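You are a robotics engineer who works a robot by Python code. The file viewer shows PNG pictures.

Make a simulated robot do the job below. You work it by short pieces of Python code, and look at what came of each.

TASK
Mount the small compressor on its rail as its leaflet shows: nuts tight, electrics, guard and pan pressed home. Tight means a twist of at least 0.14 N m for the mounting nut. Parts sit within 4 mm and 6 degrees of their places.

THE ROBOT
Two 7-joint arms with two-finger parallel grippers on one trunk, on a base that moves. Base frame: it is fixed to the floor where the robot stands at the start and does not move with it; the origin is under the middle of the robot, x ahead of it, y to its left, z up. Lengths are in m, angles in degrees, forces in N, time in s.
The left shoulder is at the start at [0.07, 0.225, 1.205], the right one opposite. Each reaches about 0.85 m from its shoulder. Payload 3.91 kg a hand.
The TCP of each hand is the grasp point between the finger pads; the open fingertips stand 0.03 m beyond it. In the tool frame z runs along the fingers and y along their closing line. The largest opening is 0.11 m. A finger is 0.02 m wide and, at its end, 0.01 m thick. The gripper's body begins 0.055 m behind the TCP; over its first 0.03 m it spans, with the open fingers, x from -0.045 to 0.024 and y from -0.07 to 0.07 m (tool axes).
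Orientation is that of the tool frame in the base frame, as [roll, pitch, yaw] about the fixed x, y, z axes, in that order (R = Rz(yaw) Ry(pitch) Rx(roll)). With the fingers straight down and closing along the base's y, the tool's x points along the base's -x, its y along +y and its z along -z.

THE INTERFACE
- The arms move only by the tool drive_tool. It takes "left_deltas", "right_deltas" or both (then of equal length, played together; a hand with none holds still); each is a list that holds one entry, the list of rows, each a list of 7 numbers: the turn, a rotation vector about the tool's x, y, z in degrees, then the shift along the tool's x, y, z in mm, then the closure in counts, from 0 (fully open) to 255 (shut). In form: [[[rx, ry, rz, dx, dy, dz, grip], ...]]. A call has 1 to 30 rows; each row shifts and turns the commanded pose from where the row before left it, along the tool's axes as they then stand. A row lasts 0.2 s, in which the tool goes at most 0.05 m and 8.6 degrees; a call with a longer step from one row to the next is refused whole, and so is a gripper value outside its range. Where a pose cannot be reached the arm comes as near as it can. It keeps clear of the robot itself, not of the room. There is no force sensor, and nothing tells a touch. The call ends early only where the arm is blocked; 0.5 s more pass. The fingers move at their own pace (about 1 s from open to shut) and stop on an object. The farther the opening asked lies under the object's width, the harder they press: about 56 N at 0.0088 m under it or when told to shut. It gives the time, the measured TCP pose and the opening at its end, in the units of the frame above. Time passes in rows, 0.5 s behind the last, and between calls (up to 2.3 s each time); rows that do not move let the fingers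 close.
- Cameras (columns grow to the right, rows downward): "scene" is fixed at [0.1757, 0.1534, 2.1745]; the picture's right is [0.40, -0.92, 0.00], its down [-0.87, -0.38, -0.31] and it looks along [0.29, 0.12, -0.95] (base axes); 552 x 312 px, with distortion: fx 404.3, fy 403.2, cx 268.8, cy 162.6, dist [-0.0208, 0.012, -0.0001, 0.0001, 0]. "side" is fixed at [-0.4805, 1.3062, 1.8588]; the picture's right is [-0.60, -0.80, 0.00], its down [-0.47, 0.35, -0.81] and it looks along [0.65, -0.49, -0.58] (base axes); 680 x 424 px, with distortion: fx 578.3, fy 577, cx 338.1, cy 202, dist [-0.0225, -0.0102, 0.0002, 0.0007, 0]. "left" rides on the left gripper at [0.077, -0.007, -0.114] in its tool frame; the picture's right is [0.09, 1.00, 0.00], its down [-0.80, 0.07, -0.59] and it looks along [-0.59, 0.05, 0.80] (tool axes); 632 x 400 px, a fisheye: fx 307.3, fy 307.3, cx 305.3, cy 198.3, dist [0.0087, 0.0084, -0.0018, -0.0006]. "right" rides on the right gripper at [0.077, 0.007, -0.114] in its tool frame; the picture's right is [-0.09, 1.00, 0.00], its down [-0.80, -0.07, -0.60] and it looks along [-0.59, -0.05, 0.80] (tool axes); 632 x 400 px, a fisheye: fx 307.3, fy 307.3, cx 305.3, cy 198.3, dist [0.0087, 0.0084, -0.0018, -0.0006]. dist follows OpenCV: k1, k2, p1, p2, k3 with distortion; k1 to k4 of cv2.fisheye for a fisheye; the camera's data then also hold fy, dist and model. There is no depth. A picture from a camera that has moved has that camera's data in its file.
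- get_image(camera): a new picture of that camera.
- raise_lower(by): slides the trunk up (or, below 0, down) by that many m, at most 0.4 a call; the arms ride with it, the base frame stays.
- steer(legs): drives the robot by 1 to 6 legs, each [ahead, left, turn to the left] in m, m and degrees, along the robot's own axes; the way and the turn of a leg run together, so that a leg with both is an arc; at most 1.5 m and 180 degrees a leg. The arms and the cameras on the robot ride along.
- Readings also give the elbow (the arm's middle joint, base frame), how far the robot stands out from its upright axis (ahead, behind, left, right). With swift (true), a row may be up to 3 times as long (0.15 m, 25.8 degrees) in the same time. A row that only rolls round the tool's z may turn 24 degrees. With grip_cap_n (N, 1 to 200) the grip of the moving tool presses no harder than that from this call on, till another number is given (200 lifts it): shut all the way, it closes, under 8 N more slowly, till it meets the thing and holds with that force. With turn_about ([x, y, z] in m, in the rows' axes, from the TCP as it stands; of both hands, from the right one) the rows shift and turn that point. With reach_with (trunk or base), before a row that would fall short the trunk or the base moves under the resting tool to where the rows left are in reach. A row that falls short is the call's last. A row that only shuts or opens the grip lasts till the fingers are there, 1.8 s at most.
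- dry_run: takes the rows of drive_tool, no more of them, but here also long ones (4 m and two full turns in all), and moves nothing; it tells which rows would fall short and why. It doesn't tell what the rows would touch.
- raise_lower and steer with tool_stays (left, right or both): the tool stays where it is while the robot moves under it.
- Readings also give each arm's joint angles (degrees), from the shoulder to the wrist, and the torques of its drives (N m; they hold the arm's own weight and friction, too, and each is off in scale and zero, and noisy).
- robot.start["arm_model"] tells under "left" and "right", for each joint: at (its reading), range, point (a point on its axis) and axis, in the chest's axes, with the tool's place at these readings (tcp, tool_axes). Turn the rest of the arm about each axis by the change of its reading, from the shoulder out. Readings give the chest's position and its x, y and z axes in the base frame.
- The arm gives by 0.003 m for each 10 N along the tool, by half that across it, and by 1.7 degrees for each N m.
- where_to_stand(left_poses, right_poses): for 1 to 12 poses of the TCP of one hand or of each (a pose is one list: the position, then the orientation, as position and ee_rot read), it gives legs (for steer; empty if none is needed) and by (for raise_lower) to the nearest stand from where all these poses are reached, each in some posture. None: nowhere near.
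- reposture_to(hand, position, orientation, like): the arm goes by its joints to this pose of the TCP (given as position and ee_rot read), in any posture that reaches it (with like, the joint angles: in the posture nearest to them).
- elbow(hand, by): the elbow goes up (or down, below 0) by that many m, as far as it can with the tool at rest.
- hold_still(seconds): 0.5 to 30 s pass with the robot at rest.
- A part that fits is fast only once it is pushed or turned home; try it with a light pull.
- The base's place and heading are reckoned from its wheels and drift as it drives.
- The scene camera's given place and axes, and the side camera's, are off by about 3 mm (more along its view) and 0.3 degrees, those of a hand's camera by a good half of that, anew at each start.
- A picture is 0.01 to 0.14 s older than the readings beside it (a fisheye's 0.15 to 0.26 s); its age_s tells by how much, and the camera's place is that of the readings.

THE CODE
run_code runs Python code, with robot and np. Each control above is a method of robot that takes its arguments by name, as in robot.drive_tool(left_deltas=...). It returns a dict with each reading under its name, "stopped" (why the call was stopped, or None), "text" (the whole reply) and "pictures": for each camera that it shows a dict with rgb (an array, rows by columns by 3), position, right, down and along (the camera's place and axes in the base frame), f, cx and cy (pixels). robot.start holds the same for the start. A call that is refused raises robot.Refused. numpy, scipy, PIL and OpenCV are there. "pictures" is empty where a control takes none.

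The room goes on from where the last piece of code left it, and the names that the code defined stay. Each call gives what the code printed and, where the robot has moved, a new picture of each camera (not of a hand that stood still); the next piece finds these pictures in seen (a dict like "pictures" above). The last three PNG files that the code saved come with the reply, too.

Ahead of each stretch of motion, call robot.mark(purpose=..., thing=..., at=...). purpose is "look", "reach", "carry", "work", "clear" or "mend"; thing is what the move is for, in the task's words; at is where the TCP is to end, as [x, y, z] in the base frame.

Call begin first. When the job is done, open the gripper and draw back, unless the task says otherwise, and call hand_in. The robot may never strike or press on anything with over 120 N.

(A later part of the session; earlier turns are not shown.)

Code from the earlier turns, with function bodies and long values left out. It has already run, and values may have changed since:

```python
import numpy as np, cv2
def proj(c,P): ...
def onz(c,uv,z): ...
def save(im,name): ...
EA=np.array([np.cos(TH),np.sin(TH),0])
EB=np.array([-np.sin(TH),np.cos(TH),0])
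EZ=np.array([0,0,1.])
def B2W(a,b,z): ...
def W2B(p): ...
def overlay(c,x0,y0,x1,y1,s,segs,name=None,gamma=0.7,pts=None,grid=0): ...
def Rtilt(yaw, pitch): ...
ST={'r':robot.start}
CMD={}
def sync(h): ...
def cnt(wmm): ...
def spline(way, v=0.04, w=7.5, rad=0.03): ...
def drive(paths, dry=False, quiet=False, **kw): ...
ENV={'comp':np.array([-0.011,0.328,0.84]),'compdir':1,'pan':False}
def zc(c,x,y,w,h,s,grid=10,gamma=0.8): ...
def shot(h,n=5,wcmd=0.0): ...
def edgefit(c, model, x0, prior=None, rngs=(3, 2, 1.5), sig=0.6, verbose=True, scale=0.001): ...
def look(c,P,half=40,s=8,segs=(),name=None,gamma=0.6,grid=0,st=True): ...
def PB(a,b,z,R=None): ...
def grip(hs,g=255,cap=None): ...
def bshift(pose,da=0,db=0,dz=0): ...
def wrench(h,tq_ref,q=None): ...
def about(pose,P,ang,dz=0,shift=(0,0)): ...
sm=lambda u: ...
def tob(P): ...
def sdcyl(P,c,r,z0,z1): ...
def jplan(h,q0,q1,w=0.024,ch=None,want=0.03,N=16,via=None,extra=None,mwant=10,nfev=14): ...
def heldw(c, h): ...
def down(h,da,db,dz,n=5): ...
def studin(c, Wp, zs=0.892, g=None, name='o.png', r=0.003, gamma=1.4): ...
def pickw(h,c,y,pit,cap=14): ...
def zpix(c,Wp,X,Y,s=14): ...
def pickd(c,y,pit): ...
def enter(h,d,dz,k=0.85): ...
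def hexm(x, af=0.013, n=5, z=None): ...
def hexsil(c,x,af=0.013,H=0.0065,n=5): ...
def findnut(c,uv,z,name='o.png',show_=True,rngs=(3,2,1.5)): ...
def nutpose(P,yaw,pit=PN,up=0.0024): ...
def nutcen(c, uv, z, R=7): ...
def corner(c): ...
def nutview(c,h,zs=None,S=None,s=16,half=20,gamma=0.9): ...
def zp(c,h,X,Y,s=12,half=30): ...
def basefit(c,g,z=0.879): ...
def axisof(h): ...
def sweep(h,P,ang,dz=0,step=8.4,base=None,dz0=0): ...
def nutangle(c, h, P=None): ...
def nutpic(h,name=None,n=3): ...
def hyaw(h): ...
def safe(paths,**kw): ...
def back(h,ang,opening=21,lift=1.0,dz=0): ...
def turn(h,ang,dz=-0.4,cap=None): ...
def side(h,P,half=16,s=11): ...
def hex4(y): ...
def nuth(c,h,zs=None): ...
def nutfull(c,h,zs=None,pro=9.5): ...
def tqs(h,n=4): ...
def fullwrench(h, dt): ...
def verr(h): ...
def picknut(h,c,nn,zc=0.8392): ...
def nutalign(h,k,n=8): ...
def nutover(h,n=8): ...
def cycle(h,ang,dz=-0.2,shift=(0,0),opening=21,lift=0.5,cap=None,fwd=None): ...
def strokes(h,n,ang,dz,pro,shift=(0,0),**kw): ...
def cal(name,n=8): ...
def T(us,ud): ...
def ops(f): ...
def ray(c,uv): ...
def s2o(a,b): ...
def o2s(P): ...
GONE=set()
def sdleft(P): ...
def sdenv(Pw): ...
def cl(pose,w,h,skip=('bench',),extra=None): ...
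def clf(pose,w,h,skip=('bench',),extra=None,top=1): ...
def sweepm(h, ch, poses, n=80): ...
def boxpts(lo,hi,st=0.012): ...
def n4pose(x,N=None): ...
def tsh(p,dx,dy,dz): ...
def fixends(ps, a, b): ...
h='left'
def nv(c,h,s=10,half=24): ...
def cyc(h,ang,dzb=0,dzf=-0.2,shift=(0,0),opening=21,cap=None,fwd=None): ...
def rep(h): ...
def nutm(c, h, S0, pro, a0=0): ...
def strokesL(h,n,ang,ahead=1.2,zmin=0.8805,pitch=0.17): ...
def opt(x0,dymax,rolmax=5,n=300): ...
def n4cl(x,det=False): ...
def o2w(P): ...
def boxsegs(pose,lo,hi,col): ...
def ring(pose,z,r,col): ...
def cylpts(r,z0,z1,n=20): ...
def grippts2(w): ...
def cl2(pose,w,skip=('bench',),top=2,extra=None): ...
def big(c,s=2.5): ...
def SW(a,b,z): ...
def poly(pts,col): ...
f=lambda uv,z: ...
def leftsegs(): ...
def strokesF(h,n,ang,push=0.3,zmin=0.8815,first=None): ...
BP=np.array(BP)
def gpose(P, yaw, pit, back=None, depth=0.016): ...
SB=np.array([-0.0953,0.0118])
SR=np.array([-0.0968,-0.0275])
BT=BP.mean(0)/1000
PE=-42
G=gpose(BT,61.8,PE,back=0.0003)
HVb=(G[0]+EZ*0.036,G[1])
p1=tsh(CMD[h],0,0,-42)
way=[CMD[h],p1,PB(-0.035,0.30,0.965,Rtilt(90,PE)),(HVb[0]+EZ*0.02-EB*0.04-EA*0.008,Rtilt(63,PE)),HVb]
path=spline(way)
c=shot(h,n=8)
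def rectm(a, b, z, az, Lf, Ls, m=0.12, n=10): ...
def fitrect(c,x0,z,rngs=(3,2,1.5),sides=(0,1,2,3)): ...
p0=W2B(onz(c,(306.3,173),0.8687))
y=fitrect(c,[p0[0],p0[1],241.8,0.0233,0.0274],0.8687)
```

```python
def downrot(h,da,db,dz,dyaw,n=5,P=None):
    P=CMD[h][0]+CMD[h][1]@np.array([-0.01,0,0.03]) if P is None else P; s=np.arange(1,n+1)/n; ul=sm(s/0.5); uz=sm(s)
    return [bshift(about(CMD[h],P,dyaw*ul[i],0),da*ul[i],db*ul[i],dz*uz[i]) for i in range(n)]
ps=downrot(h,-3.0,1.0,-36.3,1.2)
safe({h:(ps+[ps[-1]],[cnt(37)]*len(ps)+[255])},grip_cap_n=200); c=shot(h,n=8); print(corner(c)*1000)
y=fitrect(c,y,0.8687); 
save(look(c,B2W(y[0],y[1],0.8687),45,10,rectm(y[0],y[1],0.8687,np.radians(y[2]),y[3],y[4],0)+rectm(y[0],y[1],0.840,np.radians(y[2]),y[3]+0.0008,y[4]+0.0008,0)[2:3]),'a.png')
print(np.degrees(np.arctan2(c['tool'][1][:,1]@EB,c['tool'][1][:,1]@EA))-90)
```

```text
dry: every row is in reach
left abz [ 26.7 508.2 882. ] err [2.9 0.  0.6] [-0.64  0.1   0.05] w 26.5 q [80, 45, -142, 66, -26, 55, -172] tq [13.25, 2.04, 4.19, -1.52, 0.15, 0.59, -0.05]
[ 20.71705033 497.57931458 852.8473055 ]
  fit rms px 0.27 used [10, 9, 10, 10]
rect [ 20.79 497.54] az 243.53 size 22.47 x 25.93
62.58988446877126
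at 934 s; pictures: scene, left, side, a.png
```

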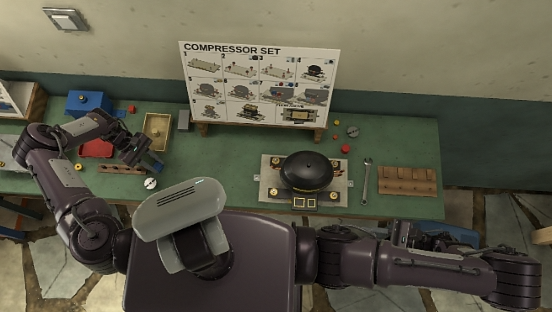

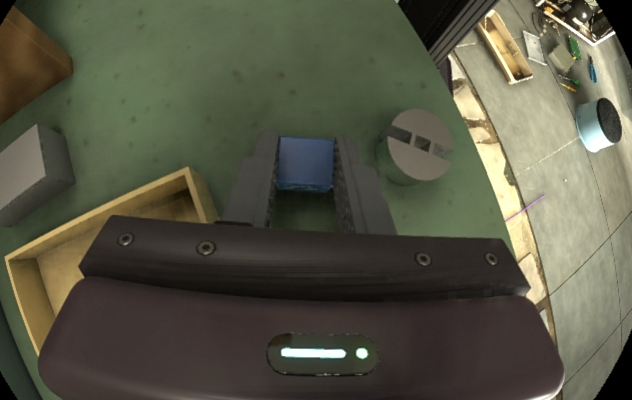

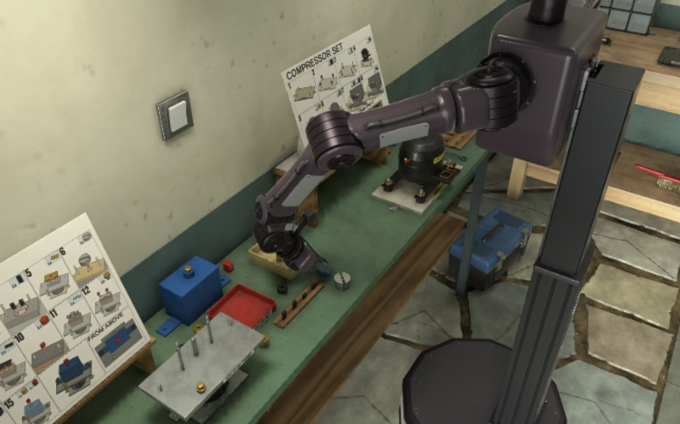

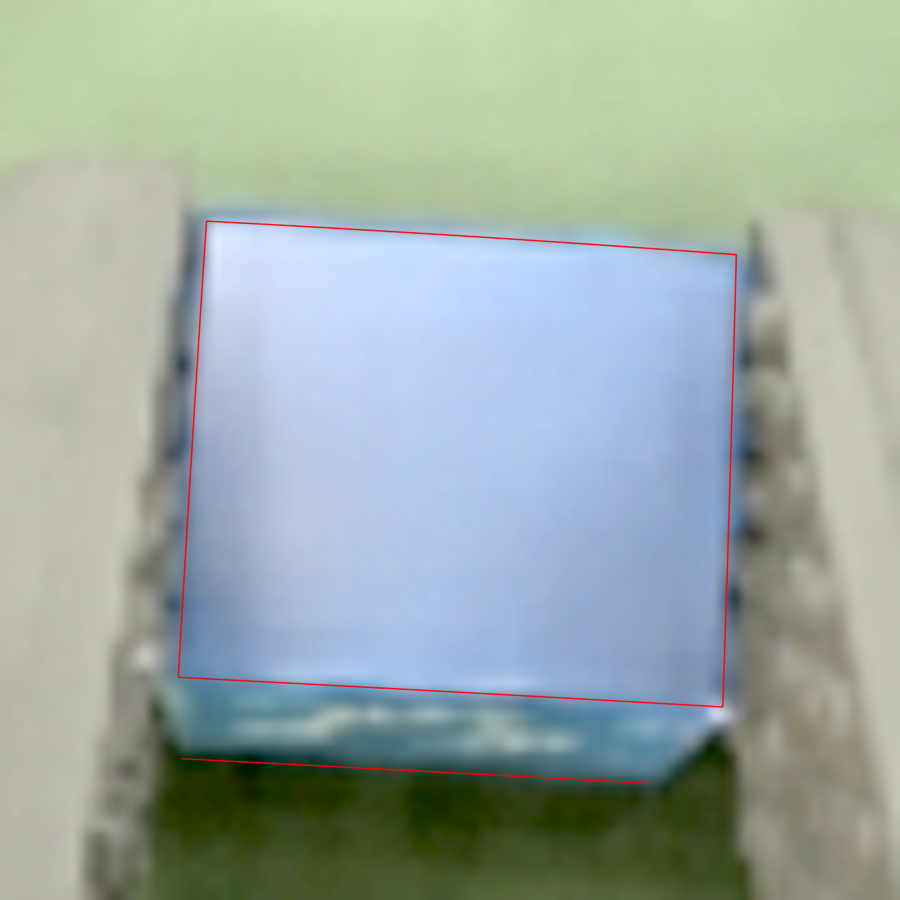

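```python
def holdpart(c,y,ztop,zbot):
    p,R=c['tool']; az=np.radians(y[2]); f=np.cos(az)*EA+np.sin(az)*EB
    return dict(o=R.T@(B2W(y[0],y[1],zbot)-p),A=R.T@np.c_[f,np.cross(EZ,f),EZ],H=ztop-zbot)
def partpose(HP,a,b,z,az):
    f=np.cos(np.radians(az))*EA+np.sin(np.radians(az))*EB; R=np.c_[f,np.cross(EZ,f),EZ]@HP['A'].T; return (B2W(a,b,z)-R@HP['o'],R)
def partnow(c,HP):
    p,R=c['tool']; A=R@HP['A']; return W2B(p+R@HP['o']),np.degrees(np.arctan2(A[:,0]@EB,A[:,0]@EA)),np.degrees([A[:,2]@EA,A[:,2]@EB])
def partpts(HP,Lf,Ls): return HP['o']+boxpts([-Lf/2,-Ls/2,0],[Lf/2,Ls/2,HP['H']],0.012)@HP['A'].T
HB=holdpart(c,y,0.8687,0.840); XB=partpts(HB,0.0232,0.0272); ZR=0.9145
tgt=partpose(HB,*SB,ZR+0.009,-2.0); print(hyaw(h))
way=[CMD[h],bshift(CMD[h],0,-4,40),partpose(HB,-0.05,0.30,0.925,-60),partpose(HB,-0.105,0.075,0.938,-6),partpose(HB,SB[0]-0.002,SB[1]+0.012,ZR+0.02,-2),tgt]
path=spline(way,v=0.042); print(len(path),[cl2(p,0.027,top=1,skip=('bench','straps','blue0'),extra=XB)[0] for p in path])
print(drive({h:(path,255)},dry=True)['text'])
```

```text
63.00000000000006
19 [(13.8, 'knobs', 'tip'), (27.1, 'knobs', 'load'), (34.8, 'knobs', 'load'), (52.1, 'knobs', 'load'), (75.5, 'knobs', 'load'), (95.6, 'knobs', 'motor'), (108.1, 'knobs', 'motor'), (123.6, 'stand', 'body'), (139.3, 'stand', 'body'), (139.8, 'plate', 'load'), (115.9, 'plate', 'load'), (96.2, 'plate', 'load'), (78.4, 'studs', 'load'), (58.9, 'studs', 'load'), (50.1, 'studs', 'load'), (48.5, 'shell', 'tip'), (27.3, 'shelf', 'load'), (14.5, 'shelf', 'load'), (8.0, 'shelf', 'load')]
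dry: every row is in reach
every row is in reach
at 934 s; pictures: scene, side
```

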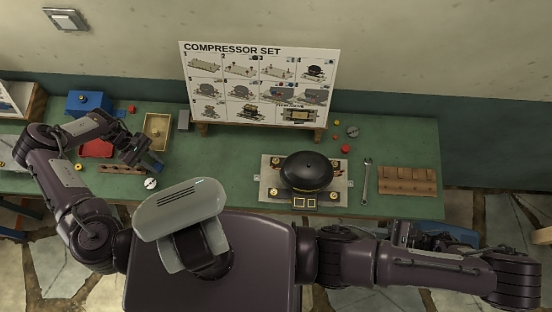

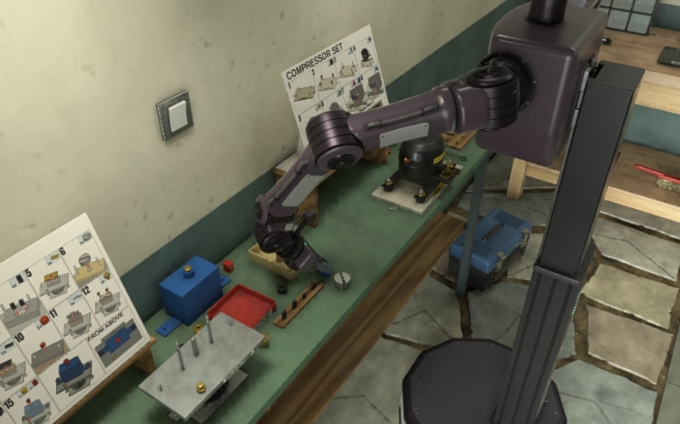

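```python
robot.mark(purpose='carry',thing='relay',at=partpose(HB,*SB,0.9075,-2.0)[0].round(4).tolist())
drive({h:(path,255)}); GONE.add('blue')
def sockseg(S,az,La,Lb,col,z=None): return [(s,col) for s in rectm(S[0],S[1],ZR if z is None else z,np.radians(az),La,Lb,0)]
def partseg(c,HP,Lf,Ls,col=(255,0,0)):
    p,R=c['tool']; C=np.array([[x,y_,z] for x in(-Lf/2,Lf/2) for y_ in(-Ls/2,Ls/2) for z in(0,HP['H'])]); W=p+(HP['o']+C@HP['A'].T)@R.T
    return [(W[[i,j]],col) for i in range(8) for j in range(i) if bin(i^j).count('1')==1]
def twoviews(HP,Lf,Ls,extra=(),half=62,s=7,halfR=42,sR=11):
    c=shot('left',n=8); cr=shot('right',n=10); P=partnow(c,HP); print('part',(P[0]*1000).round(2),'az %.2f tilt'%P[1],P[2].round(2))
    sg=sockseg(SB,-2,0.0293,0.0339,(0,255,255))+sockseg(SR,-2,0.0272,0.0241,(0,255,255))+partseg(c,HP,Lf,Ls)+list(extra)
    u,v=proj(c,B2W(*P[0]))[0]; bx=(int(u)-half,int(v)-half,int(u)+half,int(v)+half); save(np.hstack([overlay(c,*bx,s,[],gamma=0.7),overlay(c,*bx,s,sg,gamma=0.7)]),'a.png')
    u,v=proj(cr,B2W(*P[0]))[0]; bx=(int(u)-halfR,int(v)-halfR,int(u)+halfR,int(v)+halfR); save(np.hstack([overlay(cr,*bx,sR,[],gamma=0.7),overlay(cr,*bx,sR,sg,gamma=0.7)]),'b.png')
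    return c,cr
c,cr=twoviews(HB,0.0232,0.0272)
```

```text
left abz [-108.6   13.1  965.6] err [-0.6  0.5  0.3] [-0.34 -0.38  0.25] w 26.5 q [43, -13, -121, 88, 49, -99, -110] tq [6.26, -7.11, 6.67, 5.4, 0.5, 0.21, -0.05]
part [-95.66  12.46 923.67] az -2.45 tilt [ 0.35 -0.03]
at 939 s; pictures: scene, left, side, a.png, b.png
```

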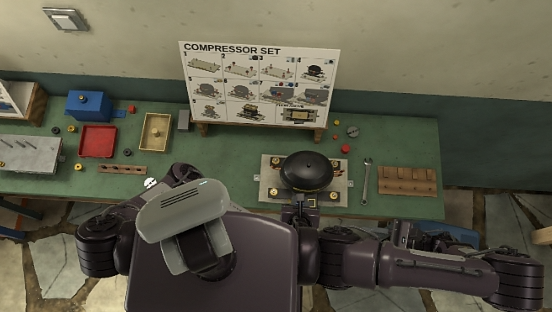

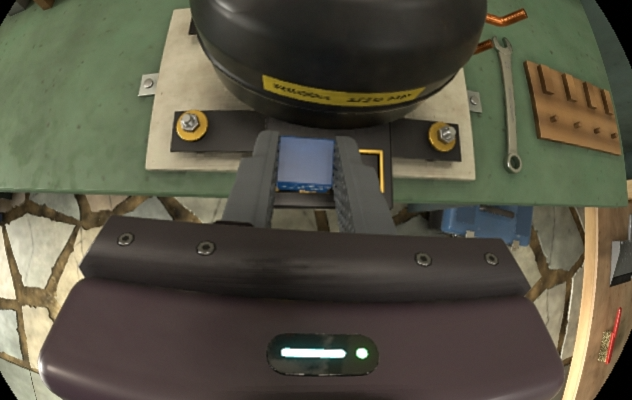

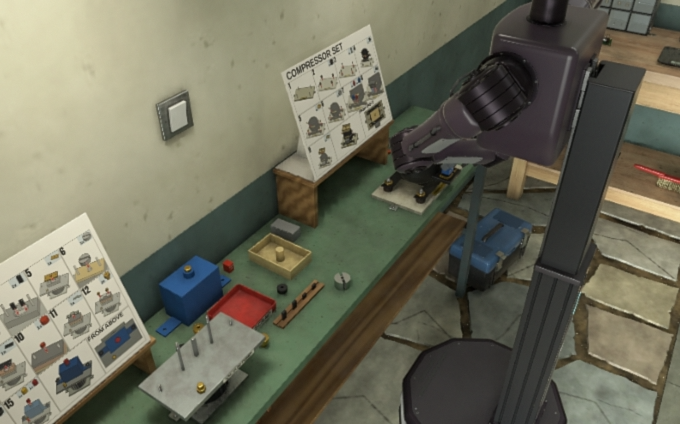

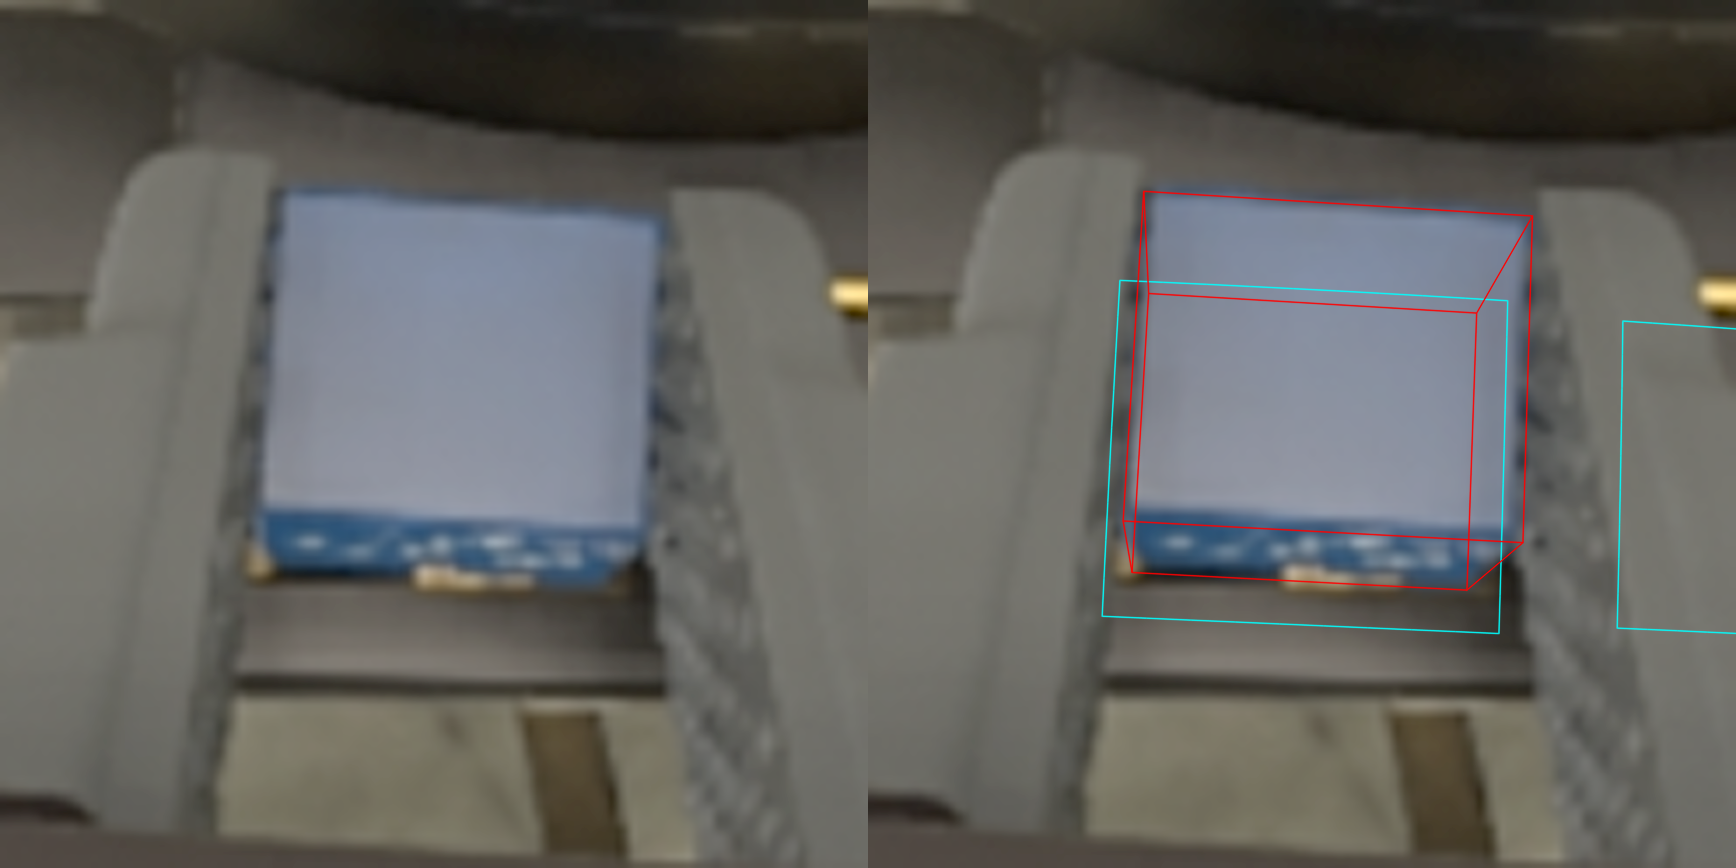

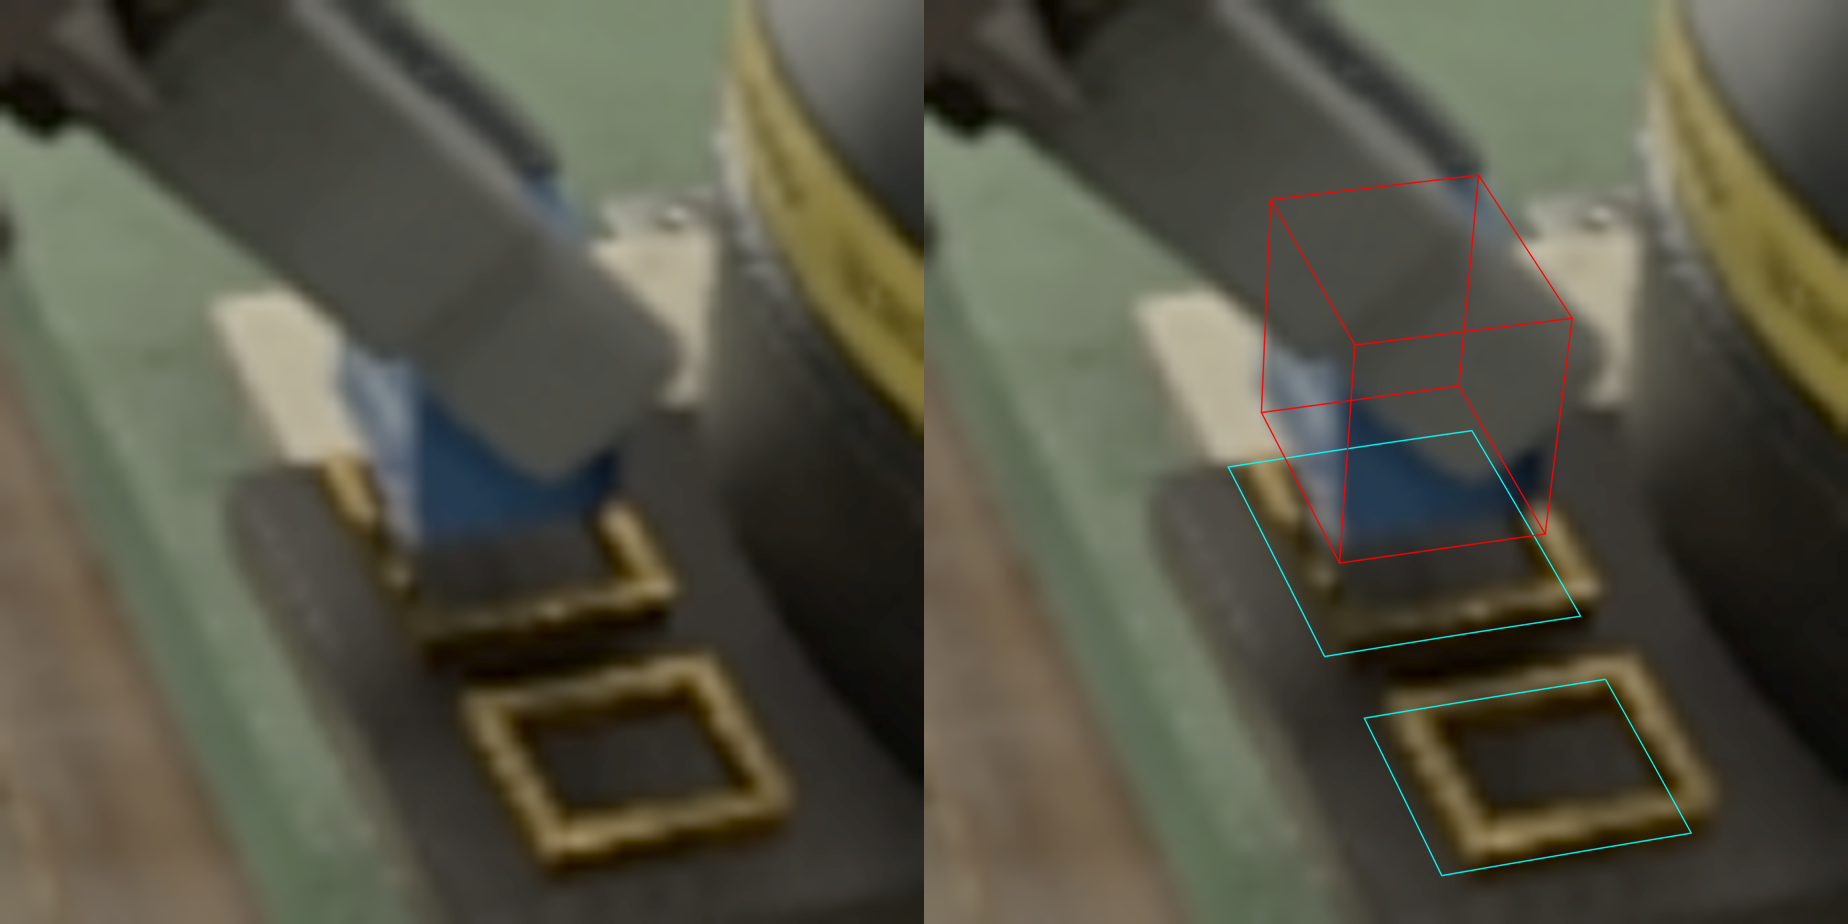

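```python
SR=SR+[0.0029,-0.0002]; SB=np.array([-0.0923,0.0116])
Pb=CMD[h][0]+CMD[h][1]@HB['o']
safe({h:(downrot(h,3.3,-0.8,-6.3,0.3,n=3,P=Pb),255)}); c,cr=twoviews(HB,0.0230,0.0270,half=50,s=9,halfR=32,sR=14)
```

```text
dry: every row is in reach
left abz [-104.1   11.8  959.7] err [0.6 0.1 0.7] [-0.04 -0.38  0.25] w 26.5 q [42, -13, -120, 86, 48, -98, -110] tq [6.28, -7.96, 6.33, 5.46, 0.49, 0.22, 0.0]
part [-91.97  11.24 917.75] az -1.97 tilt [ 0.39 -0.15]
at 940 s; pictures: scene, left, side, a.png, b.png
```

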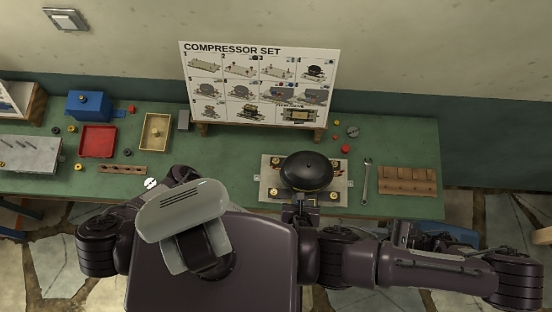

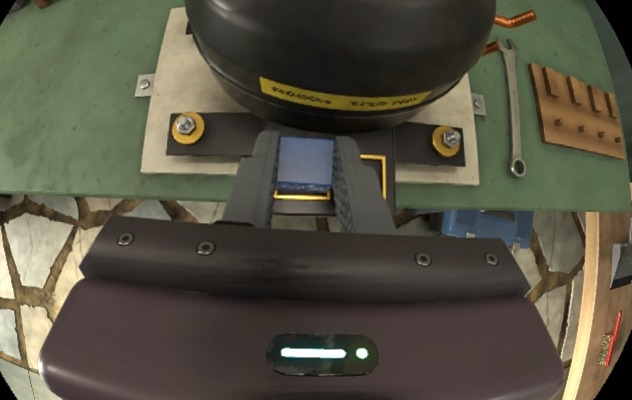

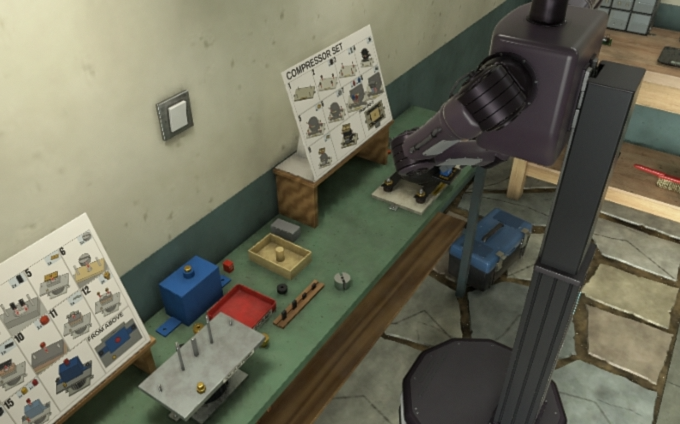

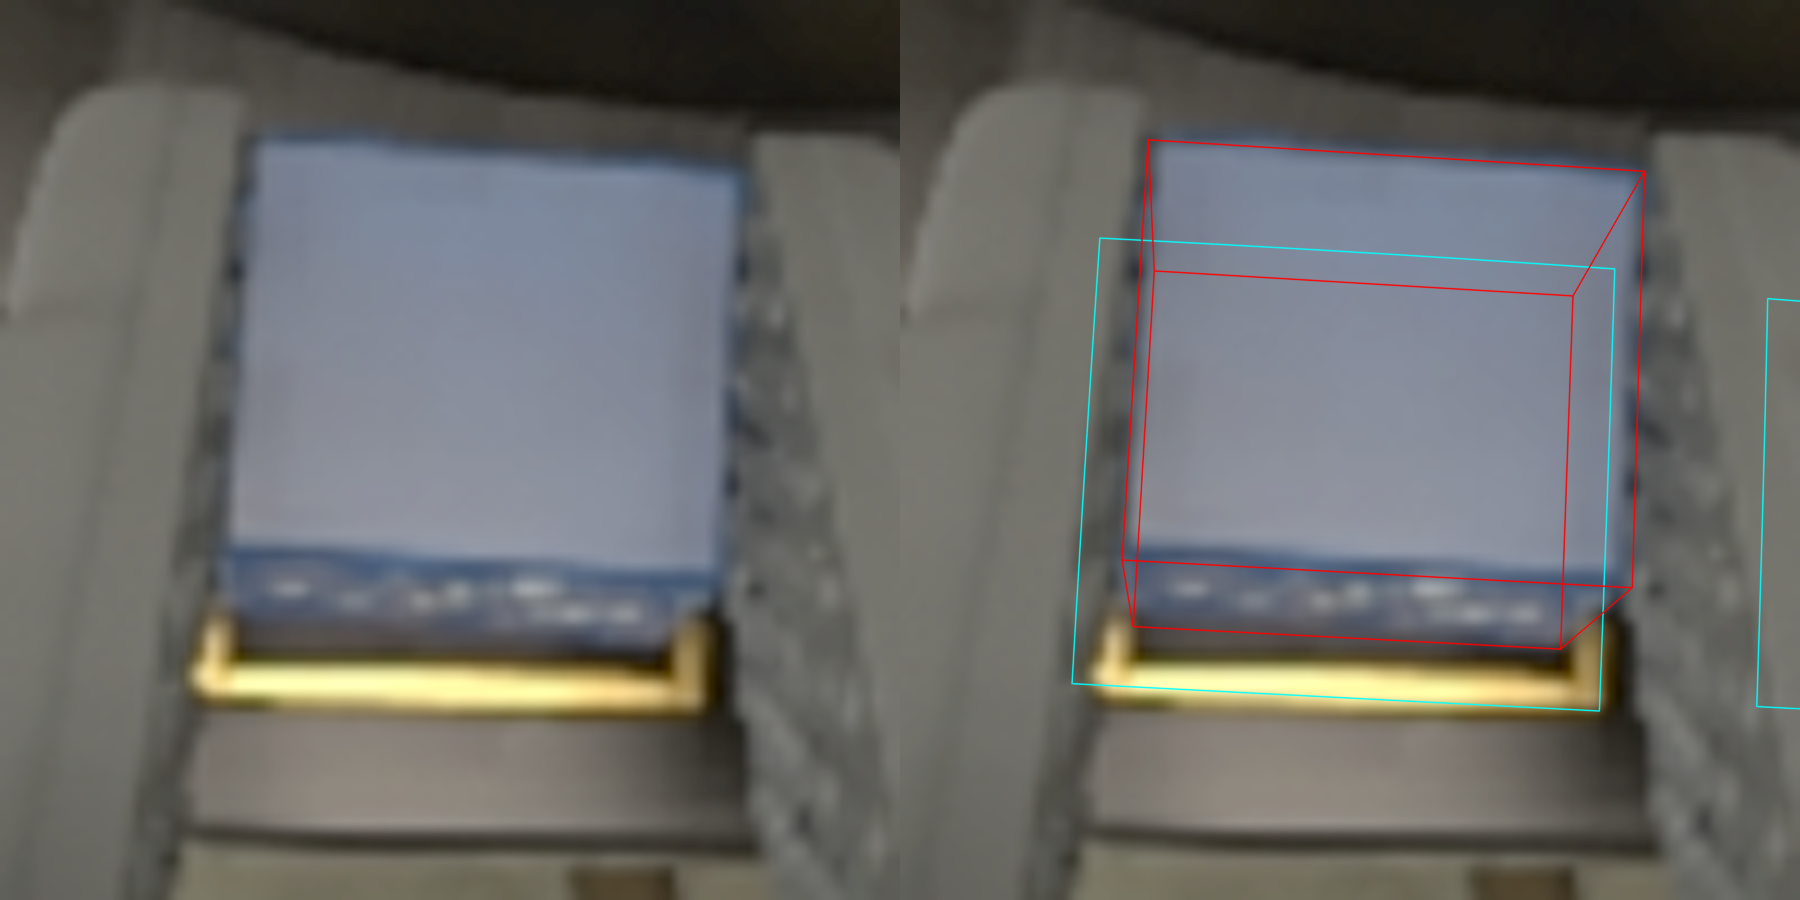

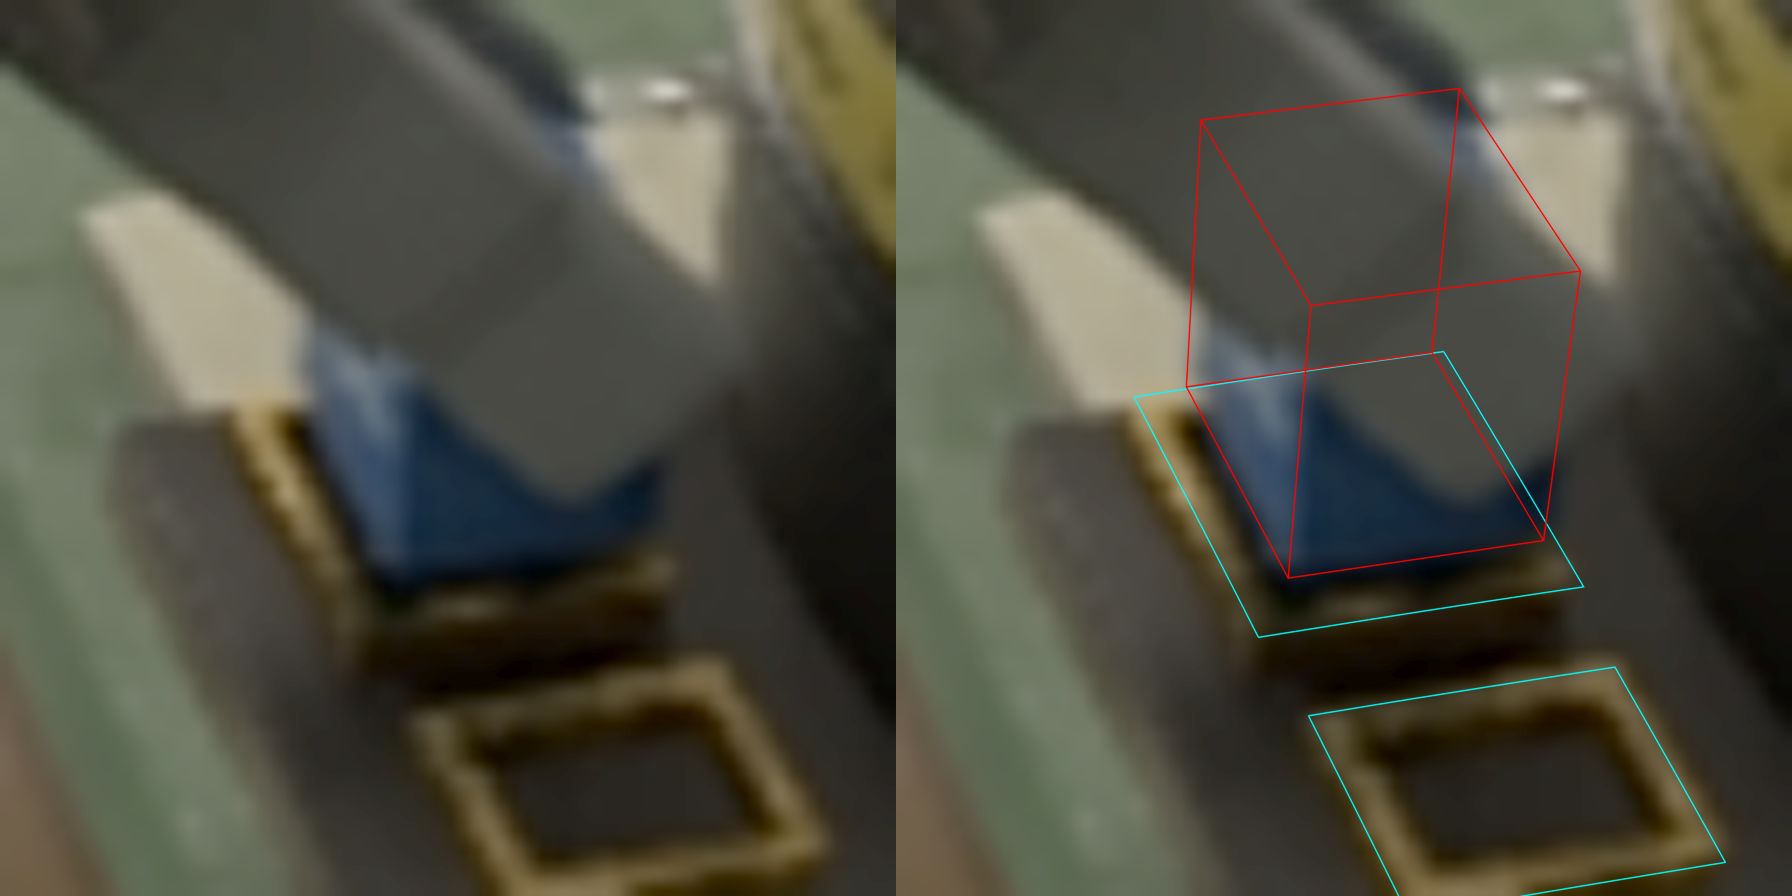

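```python
SB=np.array([-0.0928,0.0107]); AZS=-1.15
def sockseg(S,az,La,Lb,col,z=None): return [(s,col) for s in rectm(S[0],S[1],ZR if z is None else z,np.radians(AZS),La-0.0025,Lb-0.0033,0)]
Pb=CMD[h][0]+CMD[h][1]@HB['o']
safe({h:(downrot(h,-1.6,-0.7,-1.6,0.85,n=2,P=Pb),255)}); c,cr=twoviews(HB,0.0230,0.0270,half=50,s=9,halfR=32,sR=14)
```

```text
dry: every row is in reach
left abz [-106.6    9.8  957.9] err [-0.3 -1.   0.5] [-0.35 -0.28  0.59] w 26.5 q [41, -9, -113, 89, 17, -97, -86] tq [7.0, -7.83, 6.3, 6.27, 0.7, -0.12, -0.05]
part [-94.64   9.57 916.16] az -1.51 tilt [ 0.35 -0.12]
at 941 s; pictures: scene, side, a.png, b.png
```

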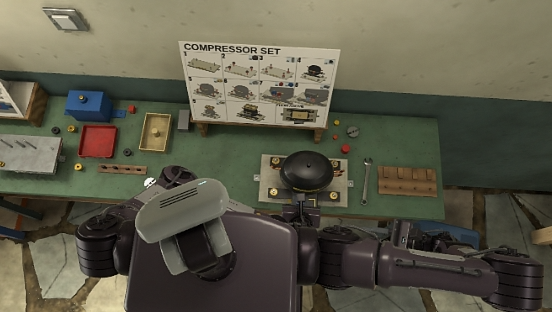

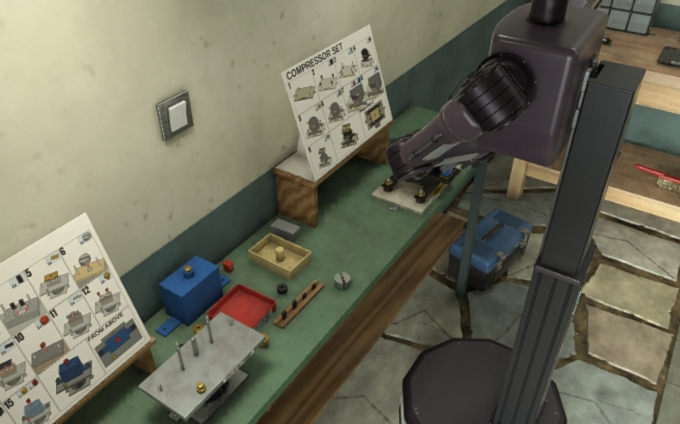

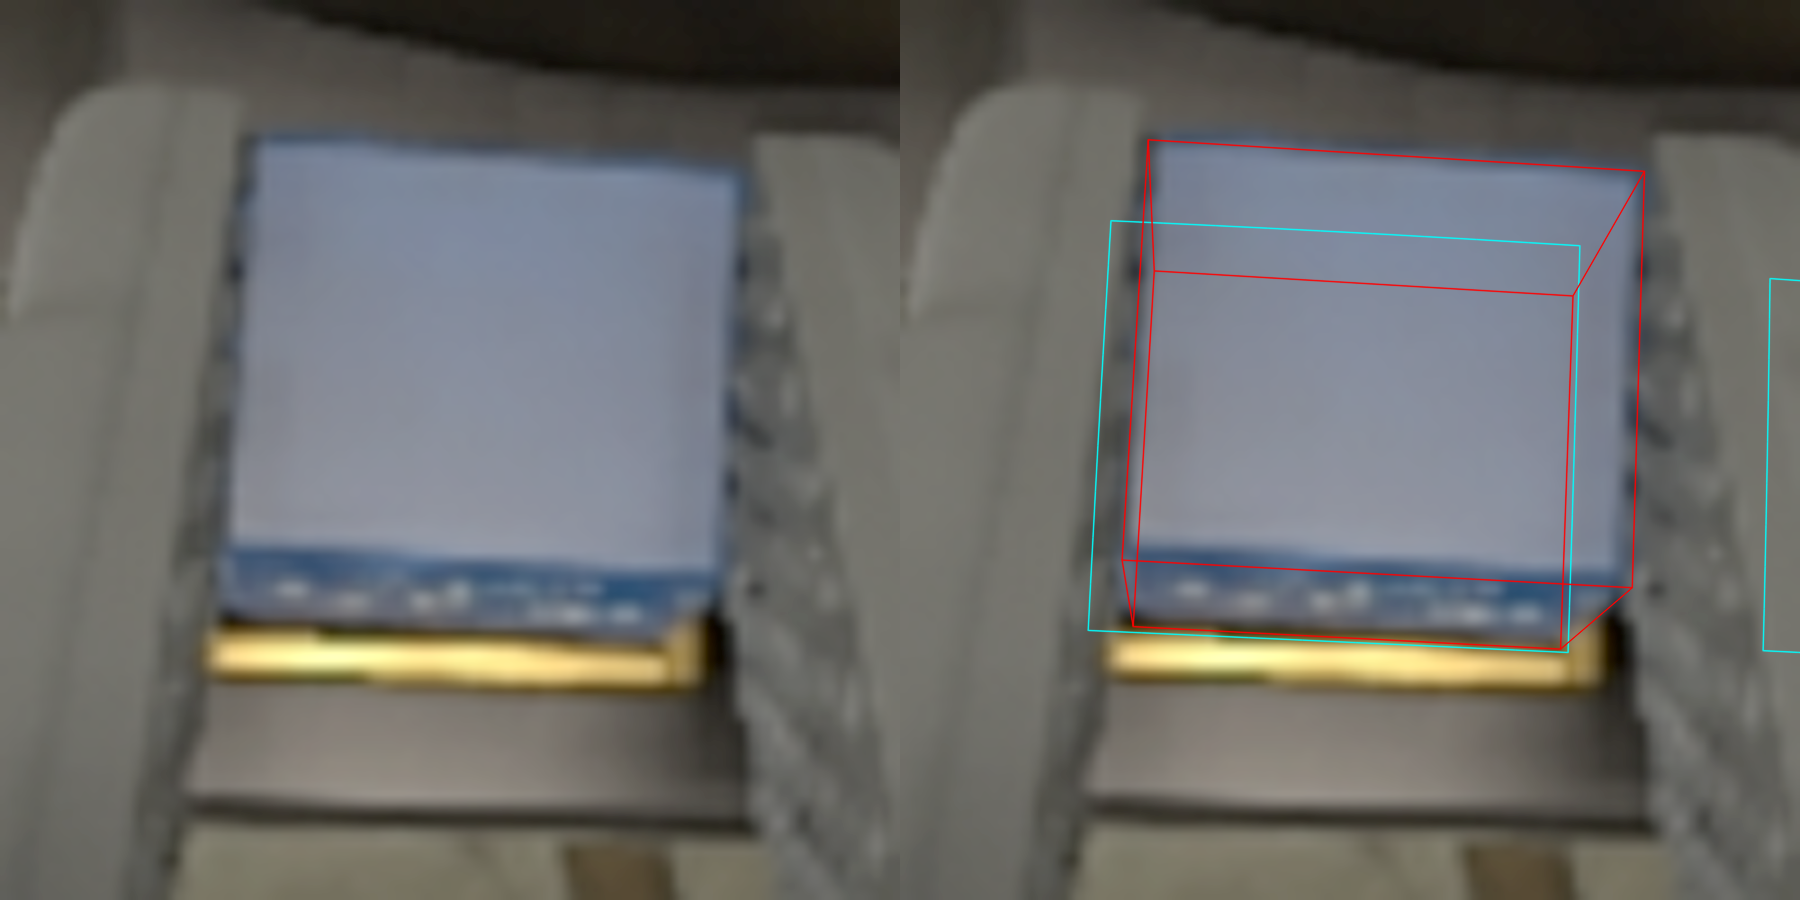

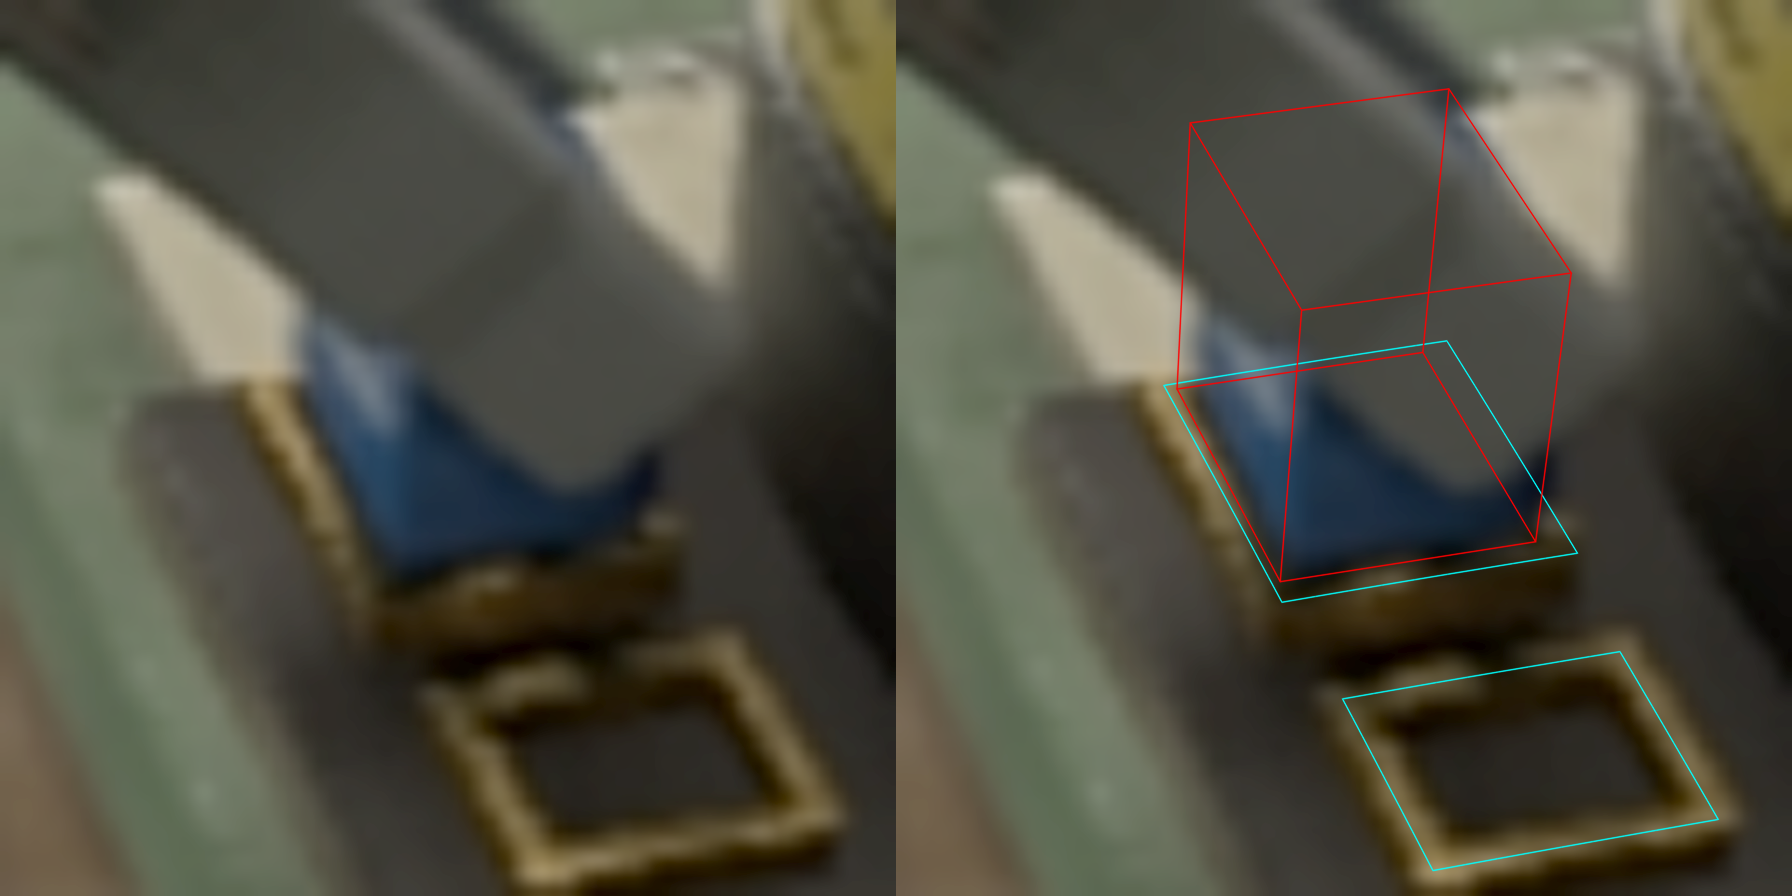

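```python
robot.mark(purpose='work',thing='relay',at=(CMD[h][0]-EZ*0.009).round(4).tolist())
tq0=np.array(ST['r']['left_joint torques']); Pb=CMD[h][0]+CMD[h][1]@HB['o']; b0=about(CMD[h],Pb,0.8,0)
safe({h:([bshift(b0,0.2,0,-0.5),bshift(b0,0.2,0,-2),bshift(b0,0.2,0,-3.5),bshift(b0,0.2,0,-5)],255)}); print(wrench(h,tq0)); c,cr=twoviews(HB,0.0230,0.0270,half=50,s=9,halfR=32,sR=14)
```

```text
dry: every row is in reach
left abz [-105.6   12.1  952.1] err [ 0.5  1.5 -0.3] [-0.01 -0.48  0.44] w 26.5 q [40, -10, -113, 88, 17, -97, -85] tq [6.98, -7.62, 6.12, 6.67, 0.7, 0.13, 0.02]
[-0.45154418  0.4517224   0.26298776]
part [-93.81  11.89 910.71] az -0.40 tilt [ 0.47 -0.27]
at 942 s; pictures: scene, left, side, a.png, b.png
```

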